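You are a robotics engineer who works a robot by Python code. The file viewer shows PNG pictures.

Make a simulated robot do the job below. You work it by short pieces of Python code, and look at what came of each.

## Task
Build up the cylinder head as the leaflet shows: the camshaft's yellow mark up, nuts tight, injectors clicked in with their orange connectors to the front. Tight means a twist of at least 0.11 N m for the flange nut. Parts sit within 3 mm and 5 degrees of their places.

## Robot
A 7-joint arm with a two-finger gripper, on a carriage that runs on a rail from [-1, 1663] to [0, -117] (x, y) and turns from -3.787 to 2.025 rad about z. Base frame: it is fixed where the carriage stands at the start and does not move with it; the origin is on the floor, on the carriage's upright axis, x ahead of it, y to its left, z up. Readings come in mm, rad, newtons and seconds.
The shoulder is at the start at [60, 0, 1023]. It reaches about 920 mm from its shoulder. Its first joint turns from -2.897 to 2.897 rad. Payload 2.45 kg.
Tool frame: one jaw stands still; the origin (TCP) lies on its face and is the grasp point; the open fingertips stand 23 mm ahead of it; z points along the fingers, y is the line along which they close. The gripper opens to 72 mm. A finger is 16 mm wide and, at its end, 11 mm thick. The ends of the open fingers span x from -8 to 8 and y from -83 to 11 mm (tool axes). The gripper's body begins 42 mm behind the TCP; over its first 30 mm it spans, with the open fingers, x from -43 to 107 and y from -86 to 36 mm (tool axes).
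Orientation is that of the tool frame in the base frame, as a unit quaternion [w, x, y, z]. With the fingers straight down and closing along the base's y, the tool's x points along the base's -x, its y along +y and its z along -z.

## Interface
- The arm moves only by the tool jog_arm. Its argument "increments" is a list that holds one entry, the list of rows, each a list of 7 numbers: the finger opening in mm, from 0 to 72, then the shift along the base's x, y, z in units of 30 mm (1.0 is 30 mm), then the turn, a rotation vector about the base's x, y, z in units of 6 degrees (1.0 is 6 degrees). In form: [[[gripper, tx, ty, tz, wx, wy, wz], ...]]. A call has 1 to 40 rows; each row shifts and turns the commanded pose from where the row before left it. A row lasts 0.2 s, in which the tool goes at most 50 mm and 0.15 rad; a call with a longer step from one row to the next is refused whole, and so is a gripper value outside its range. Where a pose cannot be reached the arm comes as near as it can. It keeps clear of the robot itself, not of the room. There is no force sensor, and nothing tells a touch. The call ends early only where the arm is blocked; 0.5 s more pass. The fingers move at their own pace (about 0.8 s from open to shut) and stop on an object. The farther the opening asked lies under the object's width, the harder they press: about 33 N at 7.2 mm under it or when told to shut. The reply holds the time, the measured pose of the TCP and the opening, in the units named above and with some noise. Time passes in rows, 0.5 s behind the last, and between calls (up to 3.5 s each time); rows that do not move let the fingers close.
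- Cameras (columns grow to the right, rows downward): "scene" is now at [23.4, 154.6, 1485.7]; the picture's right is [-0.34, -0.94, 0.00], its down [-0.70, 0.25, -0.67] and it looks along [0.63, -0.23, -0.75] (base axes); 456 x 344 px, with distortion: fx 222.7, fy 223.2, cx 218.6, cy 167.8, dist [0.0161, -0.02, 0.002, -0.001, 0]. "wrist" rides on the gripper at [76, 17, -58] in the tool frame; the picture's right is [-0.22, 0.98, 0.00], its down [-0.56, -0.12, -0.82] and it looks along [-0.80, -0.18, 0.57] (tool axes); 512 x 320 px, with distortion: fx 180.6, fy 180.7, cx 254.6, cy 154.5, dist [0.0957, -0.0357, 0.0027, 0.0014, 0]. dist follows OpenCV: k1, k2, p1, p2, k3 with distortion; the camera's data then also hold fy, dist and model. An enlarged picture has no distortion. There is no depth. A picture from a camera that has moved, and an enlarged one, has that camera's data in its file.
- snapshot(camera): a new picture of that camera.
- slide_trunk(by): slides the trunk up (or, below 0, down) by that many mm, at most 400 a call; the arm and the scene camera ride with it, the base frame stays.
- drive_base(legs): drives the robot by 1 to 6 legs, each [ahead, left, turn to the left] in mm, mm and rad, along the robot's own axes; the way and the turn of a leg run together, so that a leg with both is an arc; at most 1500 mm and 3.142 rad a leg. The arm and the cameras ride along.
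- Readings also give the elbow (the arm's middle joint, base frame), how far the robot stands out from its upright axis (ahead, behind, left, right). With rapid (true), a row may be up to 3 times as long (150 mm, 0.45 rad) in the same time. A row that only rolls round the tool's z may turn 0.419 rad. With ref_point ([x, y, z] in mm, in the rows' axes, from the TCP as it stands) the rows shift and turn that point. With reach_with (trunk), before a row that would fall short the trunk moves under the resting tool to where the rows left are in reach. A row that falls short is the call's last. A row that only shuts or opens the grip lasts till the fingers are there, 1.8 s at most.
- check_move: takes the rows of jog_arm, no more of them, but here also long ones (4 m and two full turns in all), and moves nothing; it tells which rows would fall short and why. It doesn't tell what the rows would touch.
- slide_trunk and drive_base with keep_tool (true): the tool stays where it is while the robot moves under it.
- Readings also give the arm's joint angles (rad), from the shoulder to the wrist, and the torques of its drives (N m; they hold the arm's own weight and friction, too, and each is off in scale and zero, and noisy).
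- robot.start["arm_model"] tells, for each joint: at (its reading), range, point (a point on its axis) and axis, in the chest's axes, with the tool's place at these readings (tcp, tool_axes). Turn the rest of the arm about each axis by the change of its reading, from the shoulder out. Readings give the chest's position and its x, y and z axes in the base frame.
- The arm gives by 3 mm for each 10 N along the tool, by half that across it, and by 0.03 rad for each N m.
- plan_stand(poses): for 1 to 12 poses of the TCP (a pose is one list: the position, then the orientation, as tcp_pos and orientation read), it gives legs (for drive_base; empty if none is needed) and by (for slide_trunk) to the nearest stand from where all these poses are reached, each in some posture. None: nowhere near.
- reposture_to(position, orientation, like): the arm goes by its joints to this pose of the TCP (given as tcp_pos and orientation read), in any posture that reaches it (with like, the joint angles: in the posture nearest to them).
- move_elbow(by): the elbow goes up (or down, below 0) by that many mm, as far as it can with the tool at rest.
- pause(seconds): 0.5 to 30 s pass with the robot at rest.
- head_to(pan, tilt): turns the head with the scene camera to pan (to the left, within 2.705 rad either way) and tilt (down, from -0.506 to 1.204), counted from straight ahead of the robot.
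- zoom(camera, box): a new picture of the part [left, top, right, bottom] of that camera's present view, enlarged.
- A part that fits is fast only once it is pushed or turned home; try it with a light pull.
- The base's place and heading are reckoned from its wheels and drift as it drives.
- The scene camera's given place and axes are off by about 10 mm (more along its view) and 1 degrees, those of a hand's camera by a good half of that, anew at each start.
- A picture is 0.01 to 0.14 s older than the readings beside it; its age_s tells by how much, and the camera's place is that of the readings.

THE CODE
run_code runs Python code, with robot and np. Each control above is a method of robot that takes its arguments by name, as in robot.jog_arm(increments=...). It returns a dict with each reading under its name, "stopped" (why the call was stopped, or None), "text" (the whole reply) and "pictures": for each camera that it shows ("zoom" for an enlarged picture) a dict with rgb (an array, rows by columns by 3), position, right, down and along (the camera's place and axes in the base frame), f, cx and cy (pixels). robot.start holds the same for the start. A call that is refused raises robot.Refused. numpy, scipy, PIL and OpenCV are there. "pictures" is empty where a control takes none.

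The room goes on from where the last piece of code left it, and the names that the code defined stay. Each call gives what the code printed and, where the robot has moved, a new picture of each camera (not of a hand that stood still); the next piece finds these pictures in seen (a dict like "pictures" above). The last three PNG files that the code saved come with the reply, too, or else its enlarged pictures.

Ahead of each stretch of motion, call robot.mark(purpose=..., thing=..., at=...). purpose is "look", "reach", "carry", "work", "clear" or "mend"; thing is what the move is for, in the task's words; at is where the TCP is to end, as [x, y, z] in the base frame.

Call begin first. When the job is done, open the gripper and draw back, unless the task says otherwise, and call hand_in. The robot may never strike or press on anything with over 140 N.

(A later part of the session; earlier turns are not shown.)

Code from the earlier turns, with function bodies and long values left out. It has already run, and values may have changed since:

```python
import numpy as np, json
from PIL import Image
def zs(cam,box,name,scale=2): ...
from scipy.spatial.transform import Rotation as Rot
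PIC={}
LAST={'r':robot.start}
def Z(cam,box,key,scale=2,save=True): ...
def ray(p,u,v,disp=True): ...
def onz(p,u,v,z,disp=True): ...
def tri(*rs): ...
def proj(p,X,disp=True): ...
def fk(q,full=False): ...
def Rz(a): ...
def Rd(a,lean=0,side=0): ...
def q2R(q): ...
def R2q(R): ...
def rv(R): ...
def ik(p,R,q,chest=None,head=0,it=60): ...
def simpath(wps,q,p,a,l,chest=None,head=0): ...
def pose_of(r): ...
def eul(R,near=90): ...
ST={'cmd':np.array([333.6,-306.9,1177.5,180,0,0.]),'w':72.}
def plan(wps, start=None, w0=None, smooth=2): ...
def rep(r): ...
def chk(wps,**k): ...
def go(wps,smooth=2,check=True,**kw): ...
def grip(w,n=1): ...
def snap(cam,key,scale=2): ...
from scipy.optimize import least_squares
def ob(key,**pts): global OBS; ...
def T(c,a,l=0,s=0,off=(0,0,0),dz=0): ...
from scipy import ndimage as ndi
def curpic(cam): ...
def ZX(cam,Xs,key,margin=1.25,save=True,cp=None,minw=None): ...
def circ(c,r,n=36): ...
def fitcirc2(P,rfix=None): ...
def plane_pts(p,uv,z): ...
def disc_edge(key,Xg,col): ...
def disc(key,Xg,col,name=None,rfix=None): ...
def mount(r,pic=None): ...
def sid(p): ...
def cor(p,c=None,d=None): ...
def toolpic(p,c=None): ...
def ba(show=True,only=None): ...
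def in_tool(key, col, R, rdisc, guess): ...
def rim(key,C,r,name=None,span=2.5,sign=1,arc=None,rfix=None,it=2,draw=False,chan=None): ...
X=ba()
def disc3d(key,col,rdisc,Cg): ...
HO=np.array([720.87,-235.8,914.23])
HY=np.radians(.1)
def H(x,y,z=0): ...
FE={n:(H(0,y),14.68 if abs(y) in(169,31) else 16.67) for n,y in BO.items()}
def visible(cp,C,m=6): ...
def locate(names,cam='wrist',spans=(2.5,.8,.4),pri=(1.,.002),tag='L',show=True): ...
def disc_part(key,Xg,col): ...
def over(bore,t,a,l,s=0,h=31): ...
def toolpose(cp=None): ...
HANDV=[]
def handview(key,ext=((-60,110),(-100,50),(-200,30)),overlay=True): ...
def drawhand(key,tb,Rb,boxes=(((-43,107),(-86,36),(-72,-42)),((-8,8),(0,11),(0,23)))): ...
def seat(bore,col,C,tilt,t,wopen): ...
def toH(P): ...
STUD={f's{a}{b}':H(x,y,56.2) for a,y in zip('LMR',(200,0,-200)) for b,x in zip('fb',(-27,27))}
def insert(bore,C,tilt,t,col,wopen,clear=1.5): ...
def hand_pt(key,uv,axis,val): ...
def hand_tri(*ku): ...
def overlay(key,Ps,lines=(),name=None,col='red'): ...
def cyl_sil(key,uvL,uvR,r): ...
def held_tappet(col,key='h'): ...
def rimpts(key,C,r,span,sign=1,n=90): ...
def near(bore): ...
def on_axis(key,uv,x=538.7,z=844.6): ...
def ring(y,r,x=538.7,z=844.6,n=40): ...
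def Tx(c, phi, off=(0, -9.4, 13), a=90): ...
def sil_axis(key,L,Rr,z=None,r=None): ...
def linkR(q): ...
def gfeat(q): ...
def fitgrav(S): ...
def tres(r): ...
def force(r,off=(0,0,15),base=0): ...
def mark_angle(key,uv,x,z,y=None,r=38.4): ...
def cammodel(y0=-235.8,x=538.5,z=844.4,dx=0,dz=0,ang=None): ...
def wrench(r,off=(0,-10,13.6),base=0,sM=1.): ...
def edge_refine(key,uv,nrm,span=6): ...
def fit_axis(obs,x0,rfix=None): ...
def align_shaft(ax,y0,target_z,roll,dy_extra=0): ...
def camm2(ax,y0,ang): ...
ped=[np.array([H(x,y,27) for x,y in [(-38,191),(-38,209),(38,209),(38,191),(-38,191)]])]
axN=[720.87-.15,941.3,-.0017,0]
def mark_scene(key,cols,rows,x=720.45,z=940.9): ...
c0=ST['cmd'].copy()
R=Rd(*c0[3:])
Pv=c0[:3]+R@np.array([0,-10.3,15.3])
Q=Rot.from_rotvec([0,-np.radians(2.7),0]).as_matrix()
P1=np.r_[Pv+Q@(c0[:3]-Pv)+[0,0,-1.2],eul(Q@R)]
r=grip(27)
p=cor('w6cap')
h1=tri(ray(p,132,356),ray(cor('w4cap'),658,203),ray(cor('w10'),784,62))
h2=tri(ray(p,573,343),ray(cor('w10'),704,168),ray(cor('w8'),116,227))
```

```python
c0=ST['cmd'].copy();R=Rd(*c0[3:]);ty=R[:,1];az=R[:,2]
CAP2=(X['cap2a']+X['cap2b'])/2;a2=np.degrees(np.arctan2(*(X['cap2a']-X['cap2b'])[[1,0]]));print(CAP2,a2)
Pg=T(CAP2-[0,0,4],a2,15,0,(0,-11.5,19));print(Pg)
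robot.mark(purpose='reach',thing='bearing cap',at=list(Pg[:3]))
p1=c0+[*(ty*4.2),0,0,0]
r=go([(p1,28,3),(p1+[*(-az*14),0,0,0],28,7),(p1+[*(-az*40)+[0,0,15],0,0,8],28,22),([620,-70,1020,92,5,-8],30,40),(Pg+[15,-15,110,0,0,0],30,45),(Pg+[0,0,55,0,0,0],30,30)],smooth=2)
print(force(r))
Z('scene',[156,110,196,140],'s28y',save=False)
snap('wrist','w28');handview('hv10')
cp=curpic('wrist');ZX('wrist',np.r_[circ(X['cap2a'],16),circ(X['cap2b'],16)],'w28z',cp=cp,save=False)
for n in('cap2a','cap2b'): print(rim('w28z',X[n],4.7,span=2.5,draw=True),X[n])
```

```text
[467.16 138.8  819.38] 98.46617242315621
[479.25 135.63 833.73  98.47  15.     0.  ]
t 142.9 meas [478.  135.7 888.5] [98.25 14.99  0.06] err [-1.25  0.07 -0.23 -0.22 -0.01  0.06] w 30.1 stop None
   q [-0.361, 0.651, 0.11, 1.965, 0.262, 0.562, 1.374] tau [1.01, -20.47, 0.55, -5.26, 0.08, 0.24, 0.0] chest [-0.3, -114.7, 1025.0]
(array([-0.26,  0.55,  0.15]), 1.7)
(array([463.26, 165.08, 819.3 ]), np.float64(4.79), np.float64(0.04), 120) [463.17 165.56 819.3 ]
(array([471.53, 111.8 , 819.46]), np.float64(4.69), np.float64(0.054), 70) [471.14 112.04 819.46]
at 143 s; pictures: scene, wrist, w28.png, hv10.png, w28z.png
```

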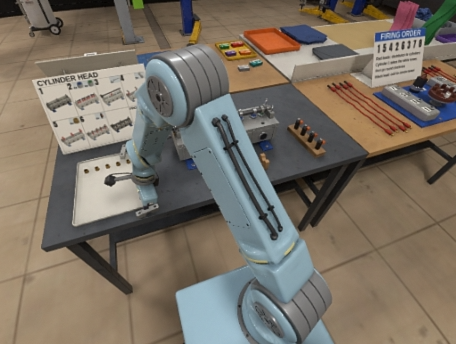

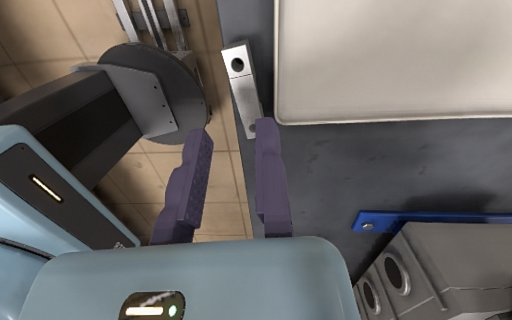

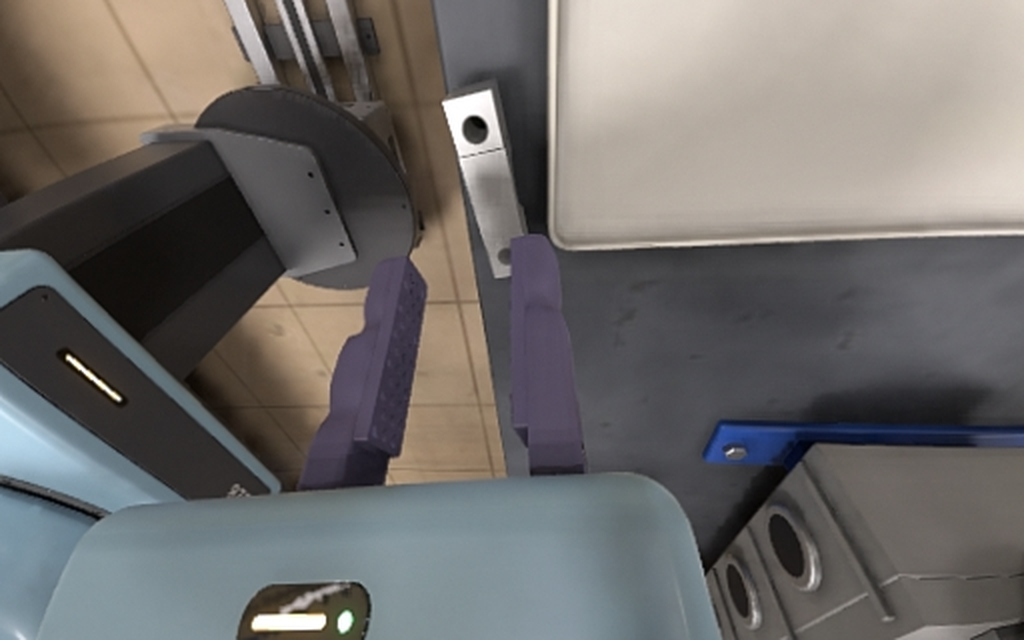

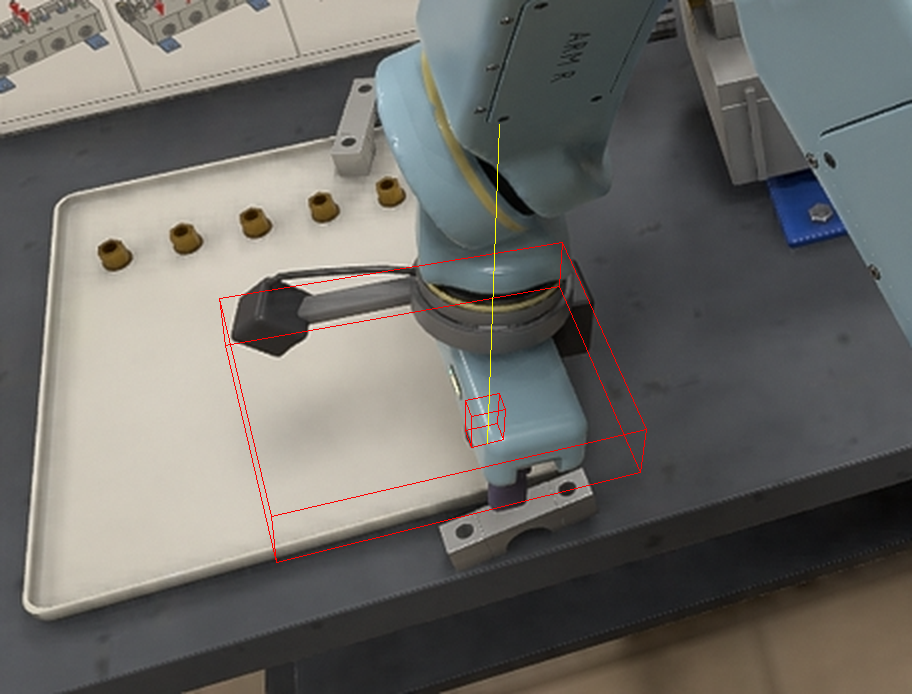

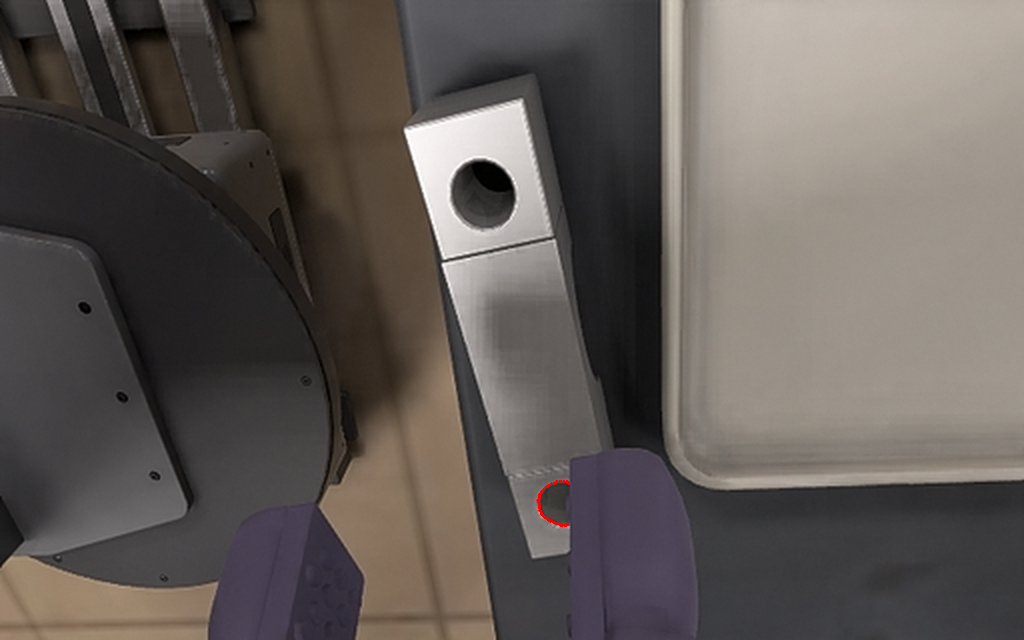

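```python
CAP2=np.array([467.4,138.45,819.4]);a2=98.9
Pg=T(CAP2-[0,0,4],a2,15,0,(0,-11.5,19))+[.8,0,0,0,0,0]
r=go([(Pg+[0,0,15,0,0,0],30,20),(Pg,30,7)],smooth=1);print(force(r))
c0=ST['cmd'].copy();ty=Rd(*c0[3:])[:,1]
r=go([(c0+[*(-ty*1.),0,0,0],10,1),(c0+[*(-ty*2.),0,0,0],10,1)],smooth=1);print(force(r))
Z('wrist',[150,40,310,220],'hc');handview('hv11')
```

```text
t 144.2 meas [478.9 134.4 835.4] [98.92 15.09  0.05] err [-1.42 -0.97  1.65  0.02  0.09  0.05] w 30.1 stop None
   q [-0.333, 0.766, 0.145, 1.969, 0.323, 0.428, 1.344] tau [1.1, -20.75, 1.05, -4.01, 0.18, 0.26, 0.1] chest [-0.4, -114.8, 1025.1]
(array([-0.08, -0.09,  1.74]), 1.6)
t 144.7 meas [477.9 135.  835.1] [98.82 15.01  0.15] err [-0.45 -0.06  1.35 -0.08  0.01  0.15] w 17.7 stop None
   q [-0.332, 0.764, 0.148, 1.974, 0.326, 0.424, 1.344] tau [1.58, -21.54, 1.53, -4.2, 0.2, 0.17, 0.04] chest [-0.5, -114.8, 1025.0]
(array([-0.46, -0.3 ,  0.42]), 2.6)
at 145 s; pictures: scene, wrist, hc.png, hv11.png
```

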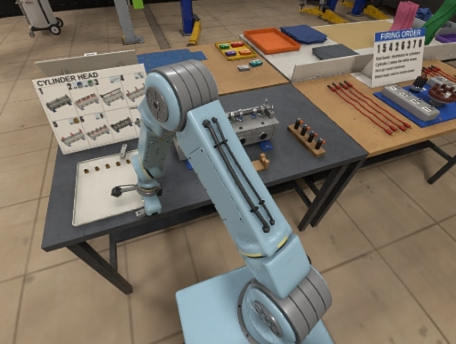

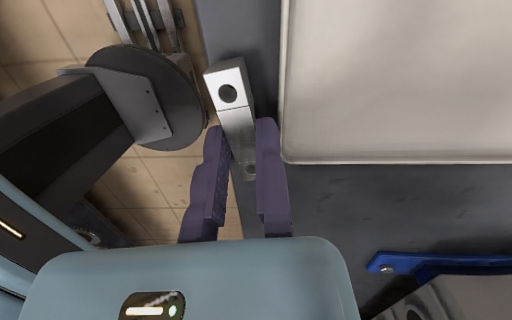

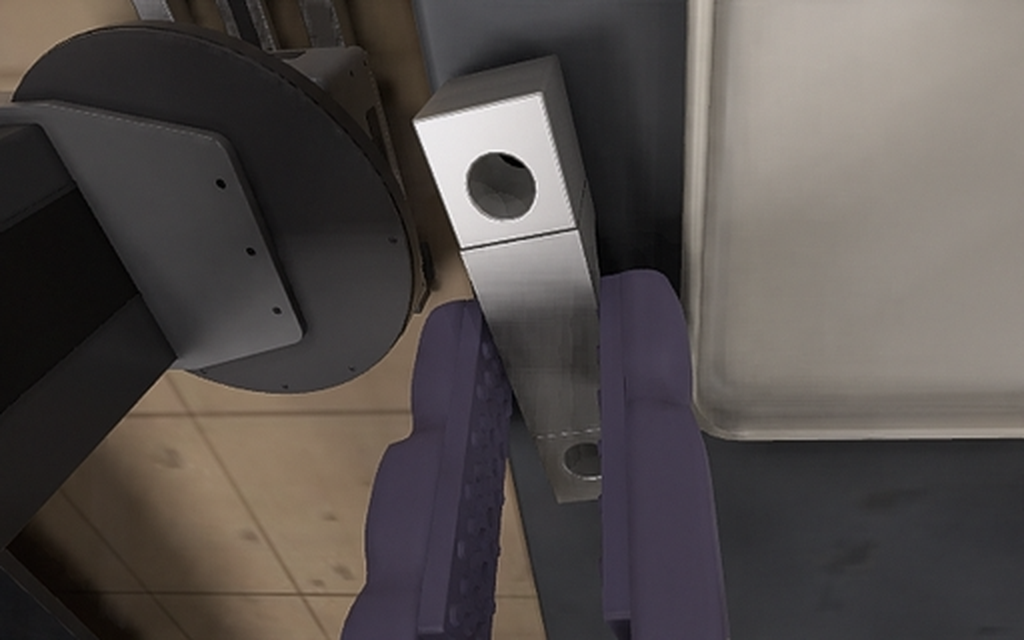

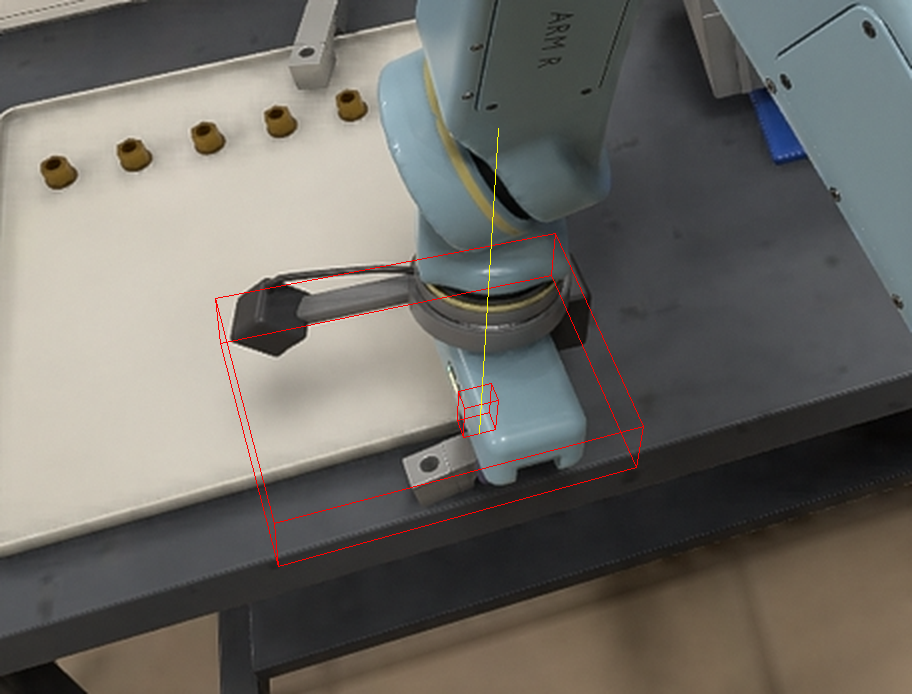

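```python
p=cor('hc');zc=819.4
hA=rim('hc',onz(p,501,185,zc),4.75,span=1);hB=rim('hc',onz(p,584,461,zc),4.75,span=1,arc=(100,270));print(hA,hB,np.linalg.norm(hA[0]-hB[0]))
ux=(hA[0]-hB[0]);ux/=np.linalg.norm(ux);Rc=np.array([ux,np.cross([0,0,1],ux),[0,0,1]]).T;Oc=(hA[0]+hB[0])/2
for uv in [(414,122),(542,92),(461,250),(578,229),(556,502),(536,437)]: print(uv,Rc.T@(onz(p,*uv,zc)-Oc))
print([Rc.T@(onz(p,556,55,z)-Oc) for z in(798,799,800,801)])
def seg(a,b,n): 
    a=np.array(a,float);b=np.array(b,float);s=np.linspace(.08,.92,n)[:,None];return np.c_[a+(b-a)*s,np.tile((b-a)/np.linalg.norm(b-a),(n,1))]
def cir(c,r,n):
    t=np.linspace(0,2*np.pi,n,endpoint=False);return np.c_[c[0]+r*np.cos(t),c[1]+r*np.sin(t),c[2]+0*t,-np.sin(t),np.cos(t),0*t]
def fit_model(keys,M,O,R,spans=(10,5,3,2),pri=(3,.05),draw=None,mask=None,minst=1.0):
    O=np.array(O,float);O0,R0=O.copy(),R.copy()
    for sp in spans:
        data=[]
        for key in keys:
            p=cor(key);g=ndi.gaussian_filter(p['rgb'].astype(float),(.7,.7,0))
            Pw=M[:,:3]@R.T+O;u=proj(p,Pw,False);u2=proj(p,Pw+M[:,3:]@R.T*.1,False);tg=u2-u;tg/=np.linalg.norm(tg,axis=1)[:,None];nr=np.c_[-tg[:,1],tg[:,0]]
            ts=np.arange(-sp-1,sp+1.01,.2);S=u[:,None]+ts[None,:,None]*nr[:,None]
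            I=np.stack([ndi.map_coordinates(g[...,c],[S[...,1],S[...,0]],order=1,cval=np.nan) for c in range(3)],-1)
            ok=~np.isnan(I).any((1,2));D=np.linalg.norm(ndi.gaussian_filter1d(np.nan_to_num(I),2.5,axis=1,order=1,mode='nearest'),axis=2)*5
            D=D*np.exp(-.5*(ts/(sp*1.2))**2);j=D.argmax(1);ok&=(D.max(1)>minst)&(j>2)&(j<len(ts)-3)
            if mask is not None: ok&=mask(key,Pw,u)
            data.append((p,ok,S[np.arange(len(M)),j],nr))
        def f(x):
            R2=Rot.from_rotvec(x[3:]).as_matrix()@R0;res=[]
            for p,ok,E,nr in data:
                e=((proj(p,M[ok,:3]@R2.T+O0+x[:3],False)-E[ok])*nr[ok]).sum(1)/max(.5,sp/5);res.append(np.sign(e)*np.sqrt(np.log1p(e**2)))
            return np.r_[np.concatenate(res),x[:3]/pri[0],x[3:]/pri[1]]
        o=least_squares(f,np.r_[O-O0,rv(R@R0.T)],x_scale=[1,1,1,.02,.02,.02]);O=O0+o.x[:3];R=Rot.from_rotvec(o.x[3:]).as_matrix()@R0
    if draw:
        p,ok,E,nr=data[0];overlay(keys[0],(M[:,:3]@R.T+O)[ok],name=draw)
    return O,R,[int(d[1].sum()) for d in data],float(np.median(abs(o.fun)))
def not_finger(key,Pw,u):
    p=PIC[key]
    if p['cam']!='wrist': return np.ones(len(u),bool)
    im=p['rgb'].astype(int);m=(im[...,2]>im[...,1]+5)&(im[...,0]>im[...,1]+1)&(im.sum(2)<400);m=ndi.binary_dilation(ndi.binary_opening(m,iterations=2),iterations=3)
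    uu=np.clip(np.round(u).astype(int),0,[m.shape[1]-1,m.shape[0]-1]);return ~m[uu[:,1],uu[:,0]]
CAPM=np.r_[cir((27,0,0),4.75,40),cir((-27,0,0),4.75,30),seg((38,-8.9,0),(38,8.9,0),14),seg((-38,-8.9,0),(-38,8.9,0),10),seg((-38,8.9,0),(38,8.9,0),30),seg((-38,-8.9,0),(38,-8.9,0),30),seg((38,-8.9,-20),(38,8.9,-20),10)]
O,R,n,e=fit_model(['hc'],CAPM,Oc,Rc,draw='a',mask=not_finger);print(O,np.degrees(Rot.from_matrix(R).as_euler('ZYX')),n,e)
tb,Rb=toolpose(PIC['hc']);capT=(Rb.T@(O-tb),Rb.T@R);print(capT)
```

```text
(array([464.67, 166.22, 819.4 ]), np.float64(4.84), np.float64(0.041), 120) (array([472.85, 112.87, 819.4 ]), np.float64(4.42), np.float64(0.039), 80) 53.97661160540753
(414, 122) [37.57  8.6   0.  ]
(542, 92) [37.78 -8.99  0.  ]
(461, 250) [18.92  8.8   0.  ]
(578, 229) [18.91 -9.2   0.  ]
(556, 502) [-37.85   8.91   0.  ]
(536, 437) [-19.76   8.04   0.  ]
[array([ 37.51,  -8.44, -21.4 ]), array([ 37.7,  -8.6, -20.4]), array([ 37.88,  -8.76, -19.4 ]), array([ 38.07,  -8.91, -18.4 ])]
[468.96 139.42 819.25] [99.09 -0.1   1.69] [116] 0.39671793149133916
(array([ 1.13, -8.84, 16.27]), array([[ 0.97,  0.  ,  0.26],
       [-0.  , -1.  ,  0.03],
       [ 0.26, -0.03, -0.96]]))
at 145 s; pictures: a.png
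```

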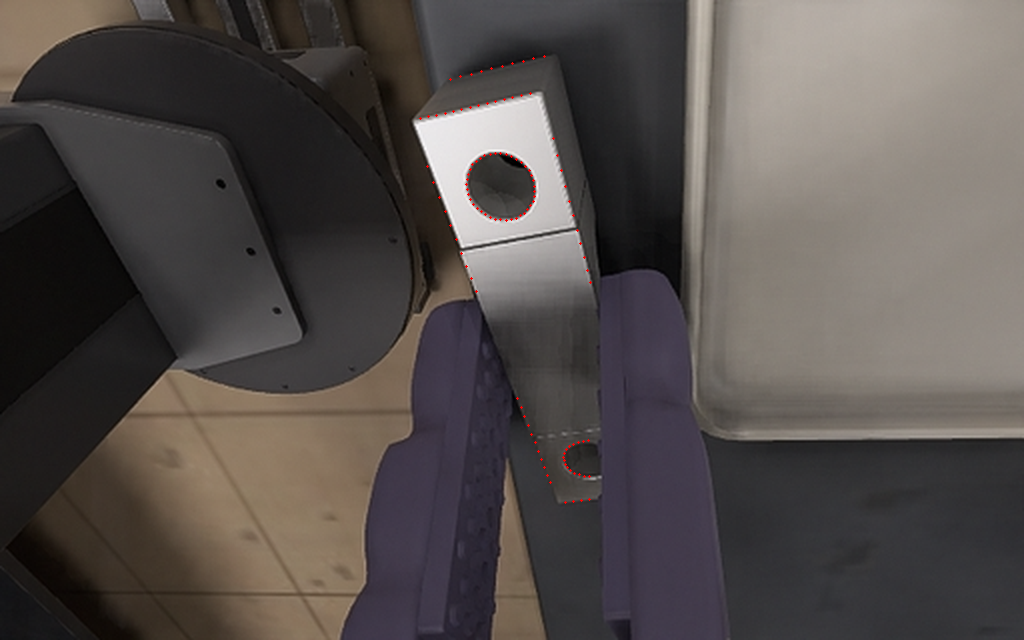

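```python
CAPM=np.r_[CAPM,seg((38,-8.9,0),(38,-8.9,-20),8),seg((38,8.9,0),(38,8.9,-20),8)]
def held_cap(capT,key='hc',box=(150,40,310,220),draw='a',spans=(10,5,3,2),M=None):
    Z('wrist',box,key,save=False);tb,Rb=toolpose(PIC[key])
    Rt=capT[1];th=np.arctan2(Rt[2,0],Rt[0,0]);R0_=Rot.from_rotvec([0,-th,0]).as_matrix()@np.diag([1,-1,-1.])
    R0w=Rb@R0_;ax_=R0w[:,0]
    O,R,n,e=fit_model([key],CAPM if M is None else M,tb+Rb@capT[0],R0w,spans=spans,draw=draw,mask=not_finger,pri=(3,.004+.05*np.array([0,0,0])+np.abs(Rb[:,1])*.05+np.array([0,0,.004])))
    cT=(Rb.T@(O-tb),Rb.T@R);print('cap in tool',cT[0],'pitch',round(np.degrees(np.arctan2(cT[1][2,0],cT[1][0,0])),2),'| world',O,np.degrees(Rot.from_matrix(R).as_euler('ZYX')),n,round(e,2))
    return O,R,cT
O,R,capT=held_cap(capT)
def tool_for(O,R,cT,near=0):
    Rb=R@cT[1].T;return np.r_[O-Rb@cT[0],eul(Rb,near)]
Pc=tool_for(H(0,0,80),Rz(HY),capT);print(Pc)
robot.mark(purpose='carry',thing='bearing cap',at=list(Pc[:3]-[0,0,32]))
c0=ST['cmd'].copy()
r=go([(c0+[0,0,40,0,0,0],None,22),([560,0,1000,60,15,0],None,45),([690,-215,1045,8,15,0],None,45),(Pc+[0,0,25,0,0,0],None,25),(Pc,None,12)],smooth=3)
snap('wrist','w29')
locate(['inj1','inj2','inj3','inj4','sMf','sMb'],spans=(2.5,.8,.6,.4))
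O,R,capT=held_cap(capT);print(toH(O))
```

```text
cap in tool [ 1.24 -8.8  16.08] pitch 15.08 | world [468.99 139.48 819.47] [98.98 -0.14 -0.2 ] [133] 0.4
[ 715.48 -244.68 1009.39   -0.09   15.08    0.3 ]
t 149.4 meas [ 714.9 -243.6 1009. ] [ 0.19 14.82  0.32] err [-0.58  1.08 -0.39  0.28 -0.26  0.02] w 17.7 stop None
   q [-0.049, 0.827, -0.508, 1.227, 0.241, 1.124, 2.295] tau [0.77, -25.68, -2.38, -7.54, 0.25, -0.06, 0.04] chest [-0.4, -114.8, 1025.4]
locate [-0.83  0.6   0.09] [-0.05  0.05  0.17] {'inj1': 90, 'inj2': 5, 'inj3': 90, 'inj4': 90, 'sMf': 8, 'sMb': 12}
cap in tool [ 1.23 -8.9  16.13] pitch 15.35 | world [ 720.87 -234.19  993.97] [0.3  0.42 0.36] [134] 0.61
[ 0.    1.61 79.74]
at 149 s; pictures: scene, wrist, w29.png, a.png
```

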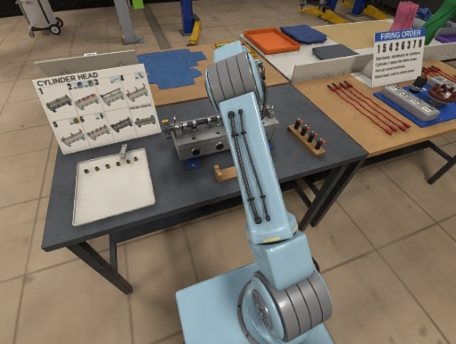

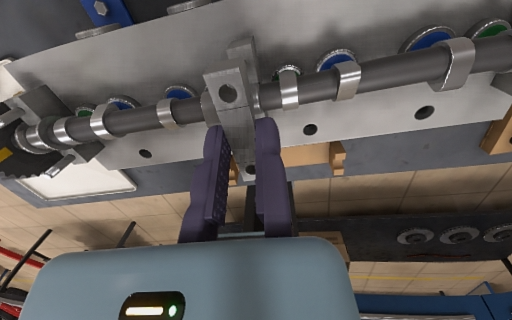

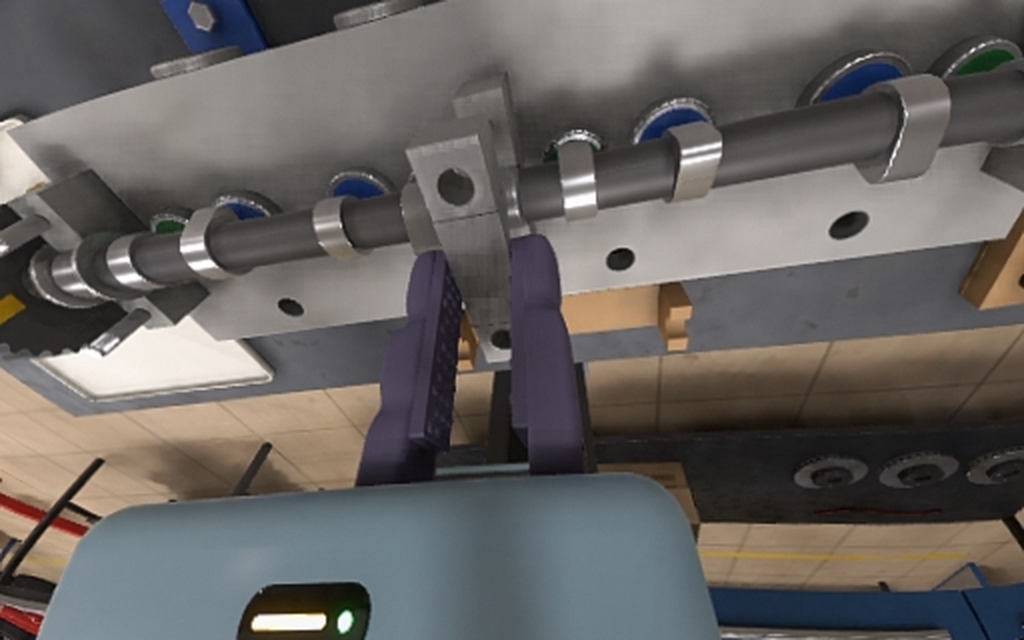

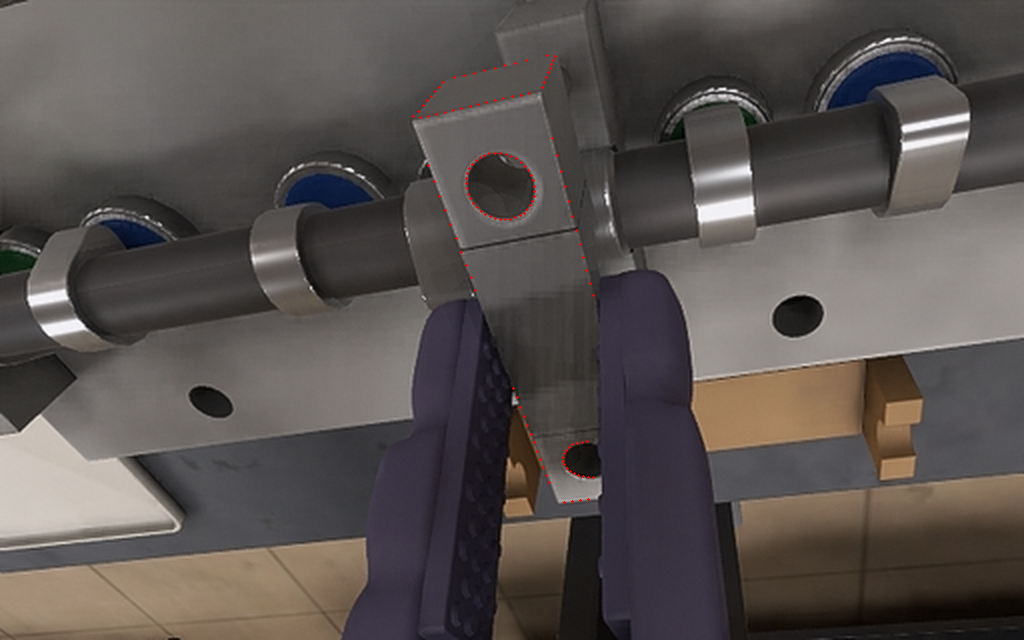

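```python
def Hs(a,b,n): 
    s=seg(a,b,n);return s
DECK=np.r_[seg((62,-217,0),(62,217,0),80),seg((-75,-217,0),(-75,217,0),80)]
Z('wrist',[130,0,400,190],'w29b',save=False)
overlay('w29b',np.r_[DECK[:,:3]@Rz(HY).T+HO,[H(38,y,z) for y in(9,-9) for z in(0,27)],circ(*FE['inj3'])],name='b')
def correct(O,R,Ot,Rt,cT):
    # commanded pose that takes the measured part pose to the wanted one
    c0=ST['cmd'].copy();Q=Rt@R.T;Rc_=Rd(*c0[3:]);Pv=c0[:3]+Rc_@cT[0]
    return np.r_[Pv+(Ot-O)+Q@(c0[:3]-Pv),eul(Q@Rc_,c0[3])]
P1=correct(O,R,H(0,0,79),Rz(HY),capT);print(P1-ST['cmd'])
r=go([(P1,None,2),(P1+[0,0,-9,0,0,0],None,3)],smooth=1);print(force(r))
```

```text
[-0.14 -1.49 -0.72 -0.1   0.42 -0.37]
t 150.5 meas [ 714.3 -246.4 1000.7] [-0.25 15.51  0.15] err [-1.04 -0.23  1.03 -0.06  0.01  0.22] w 17.7 stop None
   q [-0.049, 0.829, -0.504, 1.257, 0.269, 1.072, 2.299] tau [0.43, -26.63, -3.19, -7.68, 0.34, -0.1, 0.05] chest [-0.3, -114.7, 1025.4]
(array([-0.23, -0.22, -0.8 ]), 2.6)
at 151 s; pictures: scene, wrist, b.png
```

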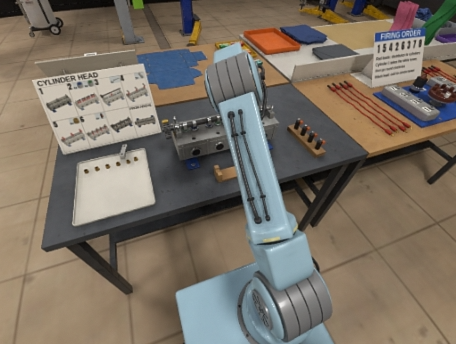

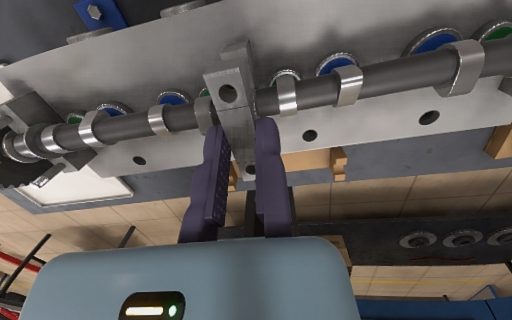

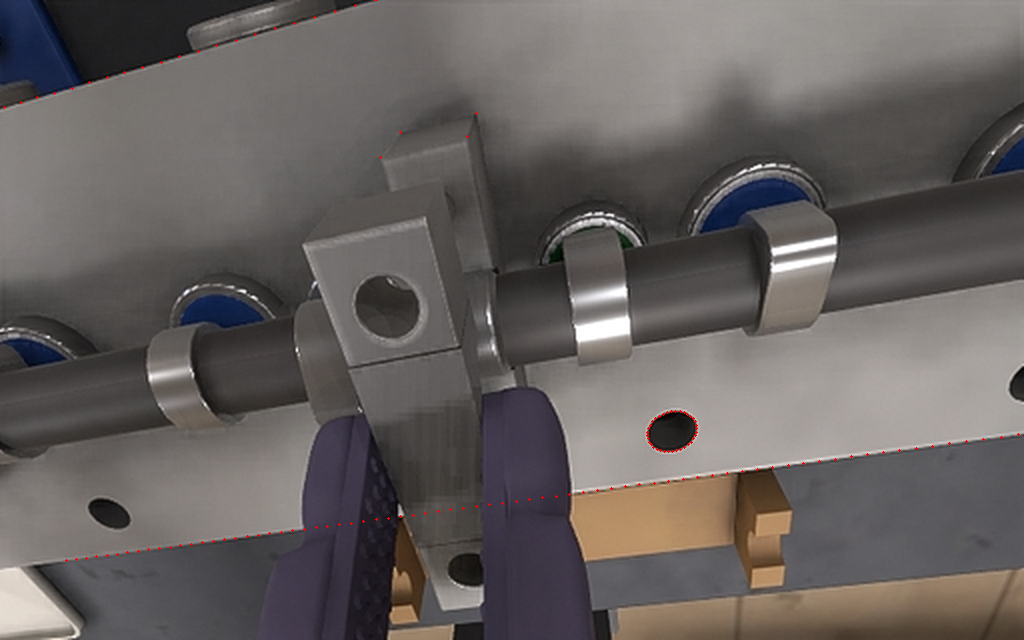

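```python
r=go([(P1+[0,0,-28,0,0,0],None,6),(P1+[0,0,-34,0,0,0],None,3)],smooth=1);print(force(r))
locate(['inj1','inj3','inj4','sMf','sMb'],spans=(2.5,.8,.6,.4))
O,R,capT=held_cap(capT);print(toH(O))
```

```text
t 151.9 meas [ 715.4 -246.3  978.3] [-0.25 15.51  0.15] err [ 0.06 -0.13  3.63 -0.06  0.01  0.22] w 17.7 stop None
   q [-0.045, 0.853, -0.494, 1.283, 0.304, 1.016, 2.295] tau [1.32, -22.49, -2.8, -6.43, 0.12, 0.13, 0.07] chest [-0.5, -114.7, 1025.5]
(array([0.13, 0.27, 4.53]), 2.0)
locate [ 1.09  0.32 -0.29] [-0.16  0.1   0.14] {'inj1': 90, 'inj3': 89, 'inj4': 90, 'sMf': 47, 'sMb': 60}
cap in tool [ 1.58 -8.66 15.26] pitch 15.33 | world [ 720.6  -236.47  962.04] [ 0.11 -0.13  0.27] [128] 0.54
[-0.27 -0.67 47.81]
at 152 s; pictures: scene, wrist, a.png
```

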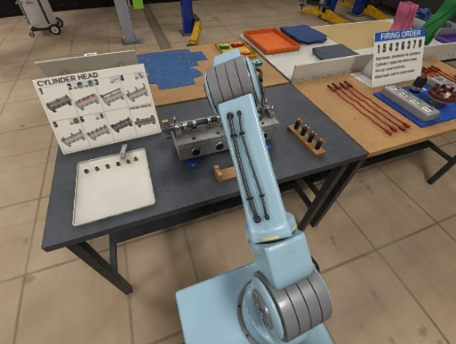

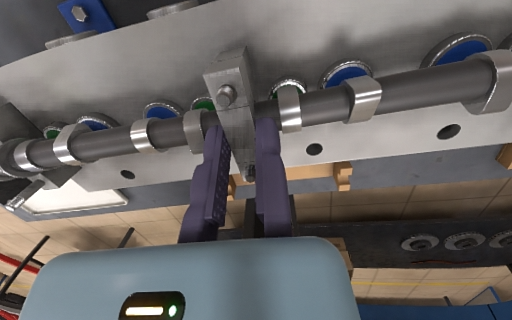

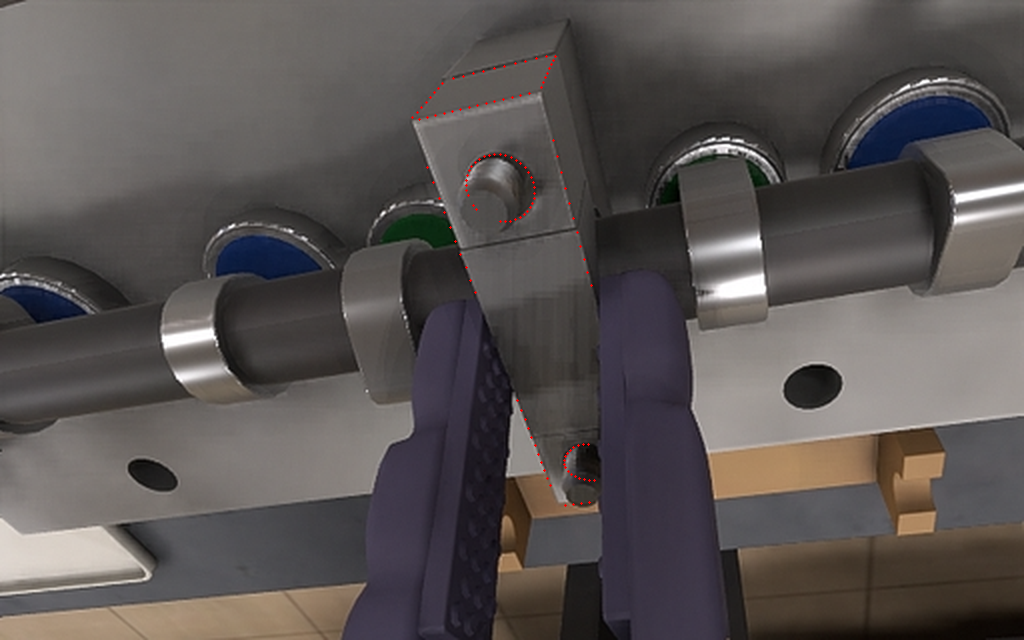

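```python
robot.mark(purpose='clear',thing='bearing cap',at=list(ST['cmd'][:3]+[0,0,60]))
c0=ST['cmd'].copy();ty=Rd(*c0[3:])[:,1]
r=go([(c0+[0,0,1.2,0,0,0],22.5,2),(c0+[*(ty[:2]*1.5),2,0,0,0],22.5,2)],smooth=1);print(force(r))
def hand_rad(key,uv):
    _,tb,Rb=[h for h in HANDV if h[0]==key][0];o,d=ray(cor(key),*uv);o=Rb.T@(o-tb);d=Rb.T@d
    s=-(o[:2]@d[:2])/(d[:2]@d[:2]);P=o+s*d;return round(float(np.hypot(*P[:2])),1),P.round(0)
for k,uvs in {'hv10':[(411,292),(570,305),(420,232),(567,235),(418,205),(378,100),(400,170),(610,175)],'hv11':[(408,290),(564,305),(416,240),(568,235),(379,100),(395,170)],'hv5':[(440,320),(601,295),(432,265),(584,250),(420,215),(375,170),(356,125)],'hv7':[(484,325),(646,300),(462,280),(420,235),(345,160)],'hv9':[(414,300),(414,265),(398,235),(385,180),(365,130),(341,70)],'hv8':[(415,300),(396,240),(389,190),(365,130),(340,70)]}.items():
    print(k,[hand_rad(k,u) for u in uvs])
print(hand_tri(('hv11',(590,345)),('hv7',(694,355)),('hv5',(632,367))),hand_tri(('hv11',(591,290)),('hv7',(688,303)),('hv5',(624,315))))
print('body',hand_tri(('hv11',(580,450)),('hv7',(651,470)),('hv5',(613,472))),hand_tri(('hv11',(481,470)),('hv7',(537,470)),('hv5',(518,482))))
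```

```text
t 152.7 meas [ 714.8 -247.8  977. ] [-0.25 15.4   0.15] err [-0.53 -0.13  0.33 -0.06 -0.1   0.22] w 22.4 stop None
   q [-0.042, 0.855, -0.494, 1.278, 0.304, 1.021, 2.293] tau [1.39, -25.42, -2.55, -7.73, 0.29, -0.15, -0.01] chest [-0.3, -114.8, 1025.4]
(array([-1.26,  0.18,  1.19]), 2.2)
hv10 [(34.6, array([ 34.,   7., -85.])), (33.7, array([-32., -12., -79.])), (30.8, array([  30.,    7., -121.])), (29.8, array([ -28.,  -10., -123.])), (31.5, array([  31.,    7., -137.])), (45.9, array([  45.,    9., -194.])), (38.3, array([  37.,    8., -157.])), (45.4, array([ -42.,  -17., -161.]))]
hv11 [(34.1, array([ 33.,   9., -84.])), (33.6, array([-31., -13., -76.])), (31.1, array([  30.,    8., -115.])), (32.1, array([ -30.,  -12., -122.])), (45.7, array([  44.,   10., -197.])), (39.6, array([  38.,   10., -158.]))]
hv5 [(36.0, array([ 36.,  -1., -89.])), (35.0, array([-35.,  -3., -85.])), (33.0, array([  33.,   -1., -121.])), (31.3, array([ -31.,   -2., -113.])), (32.2, array([  32.,   -1., -149.])), (44.5, array([  44.,   -2., -178.])), (46.6, array([  47.,   -2., -201.]))]
hv7 [(34.5, array([ 33., -12., -95.])), (29.0, array([-28.,   7., -69.])), (32.9, array([  31.,  -11., -123.])), (37.7, array([  35.,  -13., -155.])), (46.4, array([  43.,  -17., -203.]))]
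hv9 [(34.3, array([ 33.,   8., -92.])), (31.9, array([  31.,    7., -107.])), (36.6, array([  36.,    8., -122.])), (38.3, array([  37.,    8., -146.])), (43.2, array([  42.,    9., -169.])), (48.9, array([  48.,   10., -195.]))]
hv8 [(33.5, array([ 33.,   7., -93.])), (37.4, array([  37.,    8., -120.])), (36.9, array([  36.,    8., -141.])), (42.7, array([  42.,    9., -167.])), (48.7, array([  48.,   10., -193.]))]
(array([-42.48, -19.46, -52.29]), [0.67, 0.89, 1.09]) (array([-45.78,  -4.02, -71.47]), [1.57, 1.02, 2.52])
body (array([-19.84, -75.71, -49.46]), [1.4, 0.54, 0.97]) (array([ 22.59, -74.61, -58.94]), [2.81, 4.86, 3.21])
at 153 s; pictures: scene, wrist
```

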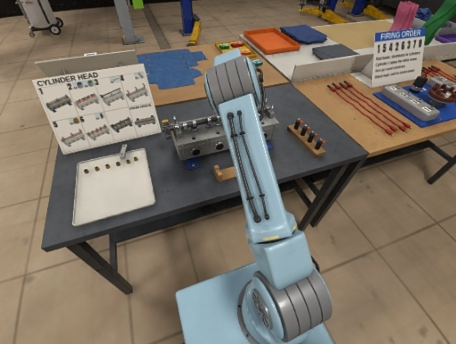

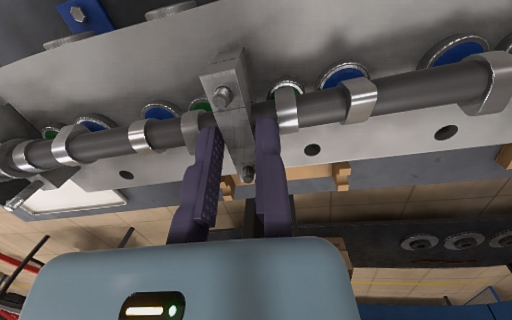

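```python
def boxpts(xr,yr,zr,st=6):
    g=[np.linspace(a,b,max(2,int((b-a)/st)+1)) for a,b in(xr,yr,zr)];P=np.stack(np.meshgrid(*g,indexing='ij'),-1).reshape(-1,3)
    m=np.zeros(len(P),bool)
    for i,(a,b) in enumerate((xr,yr,zr)): m|=(P[:,i]==a)|(P[:,i]==b)
    return P[m]
def cylpts(r,z0,z1,st=4,n=40):
    t=np.linspace(0,2*np.pi,n,endpoint=False);return np.concatenate([np.c_[r*np.cos(t),r*np.sin(t),z+0*t] for z in np.linspace(z0,z1,int((z1-z0)/st)+2)])
HP={'body':boxpts((-21,21),(-79,24),(-85,-42)),'box':boxpts((-43,-22),(-20,18),(-80,-46),4),'ring':cylpts(35.5,-98,-72),'neck':cylpts(37,-150,-98,6),'wrist':cylpts(48,-215,-155,8),'cam':np.r_[boxpts((72,105),(-2,36),(-100,-54),8),boxpts((35,75),(0,24),(-102,-80),8)]}
def fingers(w): return np.r_[boxpts((-8,8),(0,11),(0,23),8),boxpts((-9,9),(0,17),(-42,0),9),boxpts((-8,8),(-w-11,-w),(0,23),8),boxpts((-9,9),(-w-17,-w),(-42,0),9)]
ENV={'head':((646,782.6),(-453.5,-18.3),(830,914.3)),'port1':((780,788),(-108,-64),(840,888)),'port2':((780,788),(-208,-164),(840,888)),'pedL':((683,759),(-45,-27),(914,941.5)),'studL':((743.5,752),(-40,-31.5),(914,971)),'pedM':((683,759),(-245,-227),(914,971)),'shaft':((702,740),(-450,0),(922,960)),'gear':((682,759),(-5,24),(902,980)),'bench':((450,1100),(-700,470),(700,799)),'plate':((611,832),(-91,-41),(790,806)),'bolt':((809,825),(-74,-58),(790,814))}
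def sdf(P,env=None):
    out={}
    for k,b in (env or ENV).items():
        b=np.array(b);d=np.abs(P-b.mean(1))-(b[:,1]-b[:,0])/2;out[k]=(np.linalg.norm(np.maximum(d,0),axis=1)+np.minimum(d.max(1),0)).min()
    n=np.array([-0.874,0,0.486]);d=(P-[883,0,801])@n;out['leaflet']=np.where(P[:,1]>18,d,np.hypot(np.maximum(d,0),18-P[:,1])).min()
    return out
def clearance(p,R,w=25,show=False):
    res={}
    for k,P in list(HP.items())+[('fing',fingers(w))]:
        s=sdf(P@R.T+p);e=min(s,key=s.get);res[k]=(round(float(s[e]),1),e)
    if show: print(res,'wrist',p-181.6*R[:,2])
    return min(v[0] for v in res.values())
HPall=np.concatenate(list(HP.values()))[::2]
CAP3=np.array([843,-112.9,819.3]);u3=np.array([np.cos(np.radians(64.7)),np.sin(np.radians(64.7)),0])
from scipy.optimize import minimize
def tool_from(x,s):
    a,zx,zy=x;z=np.array([zx,zy,-np.sqrt(max(1e-4,1-zx*zx-zy*zy))]);y=np.array([np.sin(np.radians(a)),-np.cos(np.radians(a)),0]);y-=z*(y@z);y/=np.linalg.norm(y);R=np.array([np.cross(y,z),y,z]).T
    return CAP3+u3*s-[0,0,7]-R@np.array([0,-11,23]),R
best=[]
for a in list(range(15,120,10))+list(range(-165,-60,10)):
    beta=abs((a-64.7+90)%180-90);s=38-(16/np.cos(np.radians(beta))+18*np.tan(np.radians(beta)))/2
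    row=[]
    for zy in np.arange(-.85,.5,.1):
        for zx in np.arange(.2,.5,.005):
            if zx*zx+zy*zy>=1: break
            p,R=tool_from((a,zx,zy),s)
            if (p-181.6*R[:,2])[0]<=791.5:
                row.append((round(min(sdf(HPall@R.T+p).values()),1),round(zx,2),round(zy,2),round(np.degrees(np.arcsin(R[2,1])))));break
    print(a,round(beta),round(s),max(row))
```

```text
15 50 15 (np.float64(-5.4), np.float64(0.3), np.float64(-0.45), 30)
25 40 20 (np.float64(-4.7), np.float64(0.32), np.float64(-0.25), 21)
35 30 24 (np.float64(-6.0), np.float64(0.33), np.float64(-0.35), 28)
45 20 26 (np.float64(-7.8), np.float64(0.35), np.float64(-0.65), 42)
55 10 28 (np.float64(-11.6), np.float64(0.36), np.float64(-0.65), 37)
65 0 30 (np.float64(-15.2), np.float64(0.37), np.float64(-0.75), 28)
75 10 28 (np.float64(-22.6), np.float64(0.36), np.float64(-0.75), 21)
85 20 26 (np.float64(-27.3), np.float64(0.36), np.float64(-0.75), 15)
95 30 23 (np.float64(-26.6), np.float64(0.36), np.float64(-0.75), 10)
105 40 20 (np.float64(-28.8), np.float64(0.35), np.float64(-0.75), 5)
115 50 15 (np.float64(-30.0), np.float64(0.34), np.float64(-0.75), 0)
-165 50 15 (np.float64(-9.7), np.float64(0.29), np.float64(-0.85), -63)
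-155 40 20 (np.float64(-37.8), np.float64(0.28), np.float64(-0.75), -53)
-145 30 24 (np.float64(-37.6), np.float64(0.28), np.float64(0.15), -2)
-135 20 26 (np.float64(-31.3), np.float64(0.27), np.float64(-0.85), -36)
-125 10 28 (np.float64(-21.8), np.float64(0.27), np.float64(-0.85), -27)
-115 0 30 (np.float64(-12.8), np.float64(0.27), np.float64(-0.85), -20)
-105 10 28 (np.float64(-5.4), np.float64(0.26), np.float64(-0.85), -14)
-95 20 26 (np.float64(0.8), np.float64(0.26), np.float64(-0.85), -9)
-85 30 23 (np.float64(0.8), np.float64(0.25), np.float64(-0.85), -5)
-75 40 20 (np.float64(-0.9), np.float64(0.25), np.float64(-0.85), 0)
-65 50 15 (np.float64(-2.5), np.float64(0.24), np.float64(-0.85), 4)
at 153 s; pictures: none, as the robot has not moved
```

```python
def arm_clear(P6,q=None,w=72,show=True):
    q=LAST['r']['joint angles'] if q is None else q;ch=np.array(LAST['r']['chest position'])
    q,e=ik(P6[:3],Rd(*P6[3:]),q,ch);p,R,pts,axs=fk(q,True)
    a=axs[4];b=np.cross(a,[0,0,1]);b/=np.linalg.norm(b);c=np.cross(a,b);t=np.linspace(0,2*np.pi,24)
    F=np.concatenate([pts[5]+ch-a*s+46*(np.outer(np.cos(t),b)+np.outer(np.sin(t),c)) for s in np.arange(0,250,10)])
    s=sdf(F);k=min(s,key=s.get)
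    if show: print('q',q,'err',round(e,1),'dist',round(np.linalg.norm(pts[5]-pts[1]),1),'forearm',round(s[k],1),k)
    clearance(P6[:3],Rd(*P6[3:]),w,show);return q
c2=np.array([850.9,-75.5,0])
for a in (5,10,15,20):
  for l in (22,23,24):
    # moving finger's pad: corner c2 4 mm outside its middle, 3 mm short of it; tips at z 810
    R=Rd(a,l);u=np.array([np.cos(np.radians(a)),np.sin(np.radians(a)),0])
    tip=c2-u*1+[0,0,810];P=np.r_[tip-R@np.array([0,-69,23]),a,l,0];print(a,l,P[:3]);arm_clear(P)
```

```text
5 22 [ 847.33 -145.08  831.33]
q [-0.07  1.37 -0.48  0.59  0.36  1.03  2.5 ] err 0.0 dist 721.3 forearm 5.8 shaft
{'body': (6.6, 'port1'), 'box': (-6.6, 'head'), 'ring': (-4.7, 'head'), 'neck': (-6.0, 'head'), 'wrist': (4.7, 'shaft'), 'cam': (64.0, 'head'), 'fing': (8.0, 'bench')} wrist [ 779.56 -151.    999.7 ]
5 23 [ 846.96 -145.11  831.17]
q [-0.08  1.36 -0.47  0.63  0.39  0.98  2.5 ] err 0.0 dist 718.1 forearm 3.1 shaft
{'body': (4.9, 'port1'), 'box': (-7.9, 'head'), 'ring': (-6.4, 'head'), 'neck': (-7.4, 'head'), 'wrist': (2.0, 'shaft'), 'cam': (61.8, 'head'), 'fing': (7.9, 'bench')} wrist [ 776.28 -151.29  998.34]
5 24 [ 846.6  -145.14  831.01]
q [-0.08  1.34 -0.46  0.67  0.41  0.94  2.49] err 0.0 dist 714.9 forearm 1.5 shaft
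{'body': (3.3, 'port1'), 'box': (-9.3, 'head'), 'ring': (-8.0, 'head'), 'neck': (-8.8, 'head'), 'wrist': (-0.1, 'shaft'), 'cam': (59.6, 'head'), 'fing': (7.7, 'bench')} wrist [ 773.02 -151.58  996.91]
10 22 [ 853.41 -145.12  831.33]
q [-0.03  1.42 -0.46  0.46  0.32  1.11  2.43] err 0.0 dist 728.5 forearm 5.9 shaft
{'body': (6.4, 'port1'), 'box': (-1.4, 'head'), 'ring': (1.7, 'head'), 'neck': (-0.6, 'head'), 'wrist': (9.8, 'shaft'), 'cam': (69.7, 'head'), 'fing': (8.0, 'bench')} wrist [ 786.42 -156.93  999.7 ]
10 23 [ 853.05 -145.19  831.17]
q [-0.04  1.4  -0.44  0.52  0.35  1.05  2.41] err 0.0 dist 725.3 forearm 4.1 shaft
{'body': (4.7, 'port1'), 'box': (-2.8, 'head'), 'ring': (-0.0, 'head'), 'neck': (-2.1, 'head'), 'wrist': (6.6, 'shaft'), 'cam': (67.5, 'head'), 'fing': (7.9, 'bench')} wrist [ 783.17 -157.51  998.34]
10 24 [ 852.68 -145.25  831.01]
q [-0.05  1.38 -0.43  0.57  0.38  1.    2.4 ] err 0.0 dist 722.2 forearm 3.2 shaft
{'body': (3.1, 'port1'), 'box': (-4.1, 'head'), 'ring': (-1.7, 'head'), 'neck': (-3.5, 'head'), 'wrist': (3.6, 'shaft'), 'cam': (65.3, 'head'), 'fing': (7.7, 'bench')} wrist [ 779.94 -158.08  996.91]
15 22 [ 859.47 -144.64  831.33]
q [ 0.03  1.53 -0.41  0.19  0.21  1.28  2.37] err 5.7 dist 733.9 forearm 0.3 shaft
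{'body': (6.6, 'port1'), 'box': (4.2, 'head'), 'ring': (8.3, 'head'), 'neck': (4.8, 'head'), 'wrist': (16.7, 'shaft'), 'cam': (75.5, 'head'), 'fing': (7.2, 'plate')} wrist [ 793.76 -162.24  999.7 ]
15 23 [ 859.11 -144.73  831.17]
q [ 0.01  1.48 -0.43  0.31  0.29  1.19  2.35] err 0.0 dist 733.0 forearm 2.7 shaft
{'body': (4.9, 'port1'), 'box': (2.9, 'head'), 'ring': (6.7, 'head'), 'neck': (3.1, 'head'), 'wrist': (13.7, 'shaft'), 'cam': (73.3, 'head'), 'fing': (7.3, 'plate')} wrist [ 790.57 -163.1   998.34]
15 24 [ 858.76 -144.83  831.01]
q [-0.01  1.44 -0.41  0.42  0.33  1.1   2.33] err 0.0 dist 730.0 forearm 2.6 shaft
{'body': (3.3, 'port1'), 'box': (1.6, 'head'), 'ring': (5.0, 'head'), 'neck': (1.4, 'head'), 'wrist': (10.8, 'shaft'), 'cam': (71.2, 'head'), 'fing': (7.3, 'plate')} wrist [ 787.41 -163.95  996.91]
20 22 [ 865.46 -143.63  831.33]
q [ 0.05  1.58 -0.36  0.08  0.16  1.36  2.28] err 13.0 dist 732.4 forearm -3.2 shaft
{'body': (7.2, 'port1'), 'box': (10.0, 'port2'), 'ring': (15.2, 'head'), 'neck': (11.1, 'head'), 'wrist': (23.9, 'shaft'), 'cam': (81.3, 'head'), 'fing': (6.3, 'plate')} wrist [ 801.54 -166.89  999.7 ]
20 23 [ 865.11 -143.75  831.17]
q [ 0.05  1.58 -0.37  0.08  0.17  1.34  2.28] err 9.4 dist 732.4 forearm -4.0 shaft
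{'body': (5.6, 'port1'), 'box': (8.5, 'port2'), 'ring': (13.6, 'head'), 'neck': (8.9, 'head'), 'wrist': (20.6, 'shaft'), 'cam': (79.2, 'head'), 'fing': (6.3, 'plate')} wrist [ 798.44 -168.02  998.34]
20 24 [ 864.77 -143.88  831.01]
q [ 0.06  1.58 -0.37  0.08  0.19  1.31  2.28] err 5.9 dist 732.4 forearm -4.8 shaft
{'body': (4.0, 'port1'), 'box': (7.2, 'port2'), 'ring': (12.0, 'head'), 'neck': (6.7, 'head'), 'wrist': (17.4, 'shaft'), 'cam': (77.1, 'head'), 'fing': (6.3, 'plate')} wrist [ 795.36 -169.14  996.91]
at 153 s; pictures: none, as the robot has not moved
```

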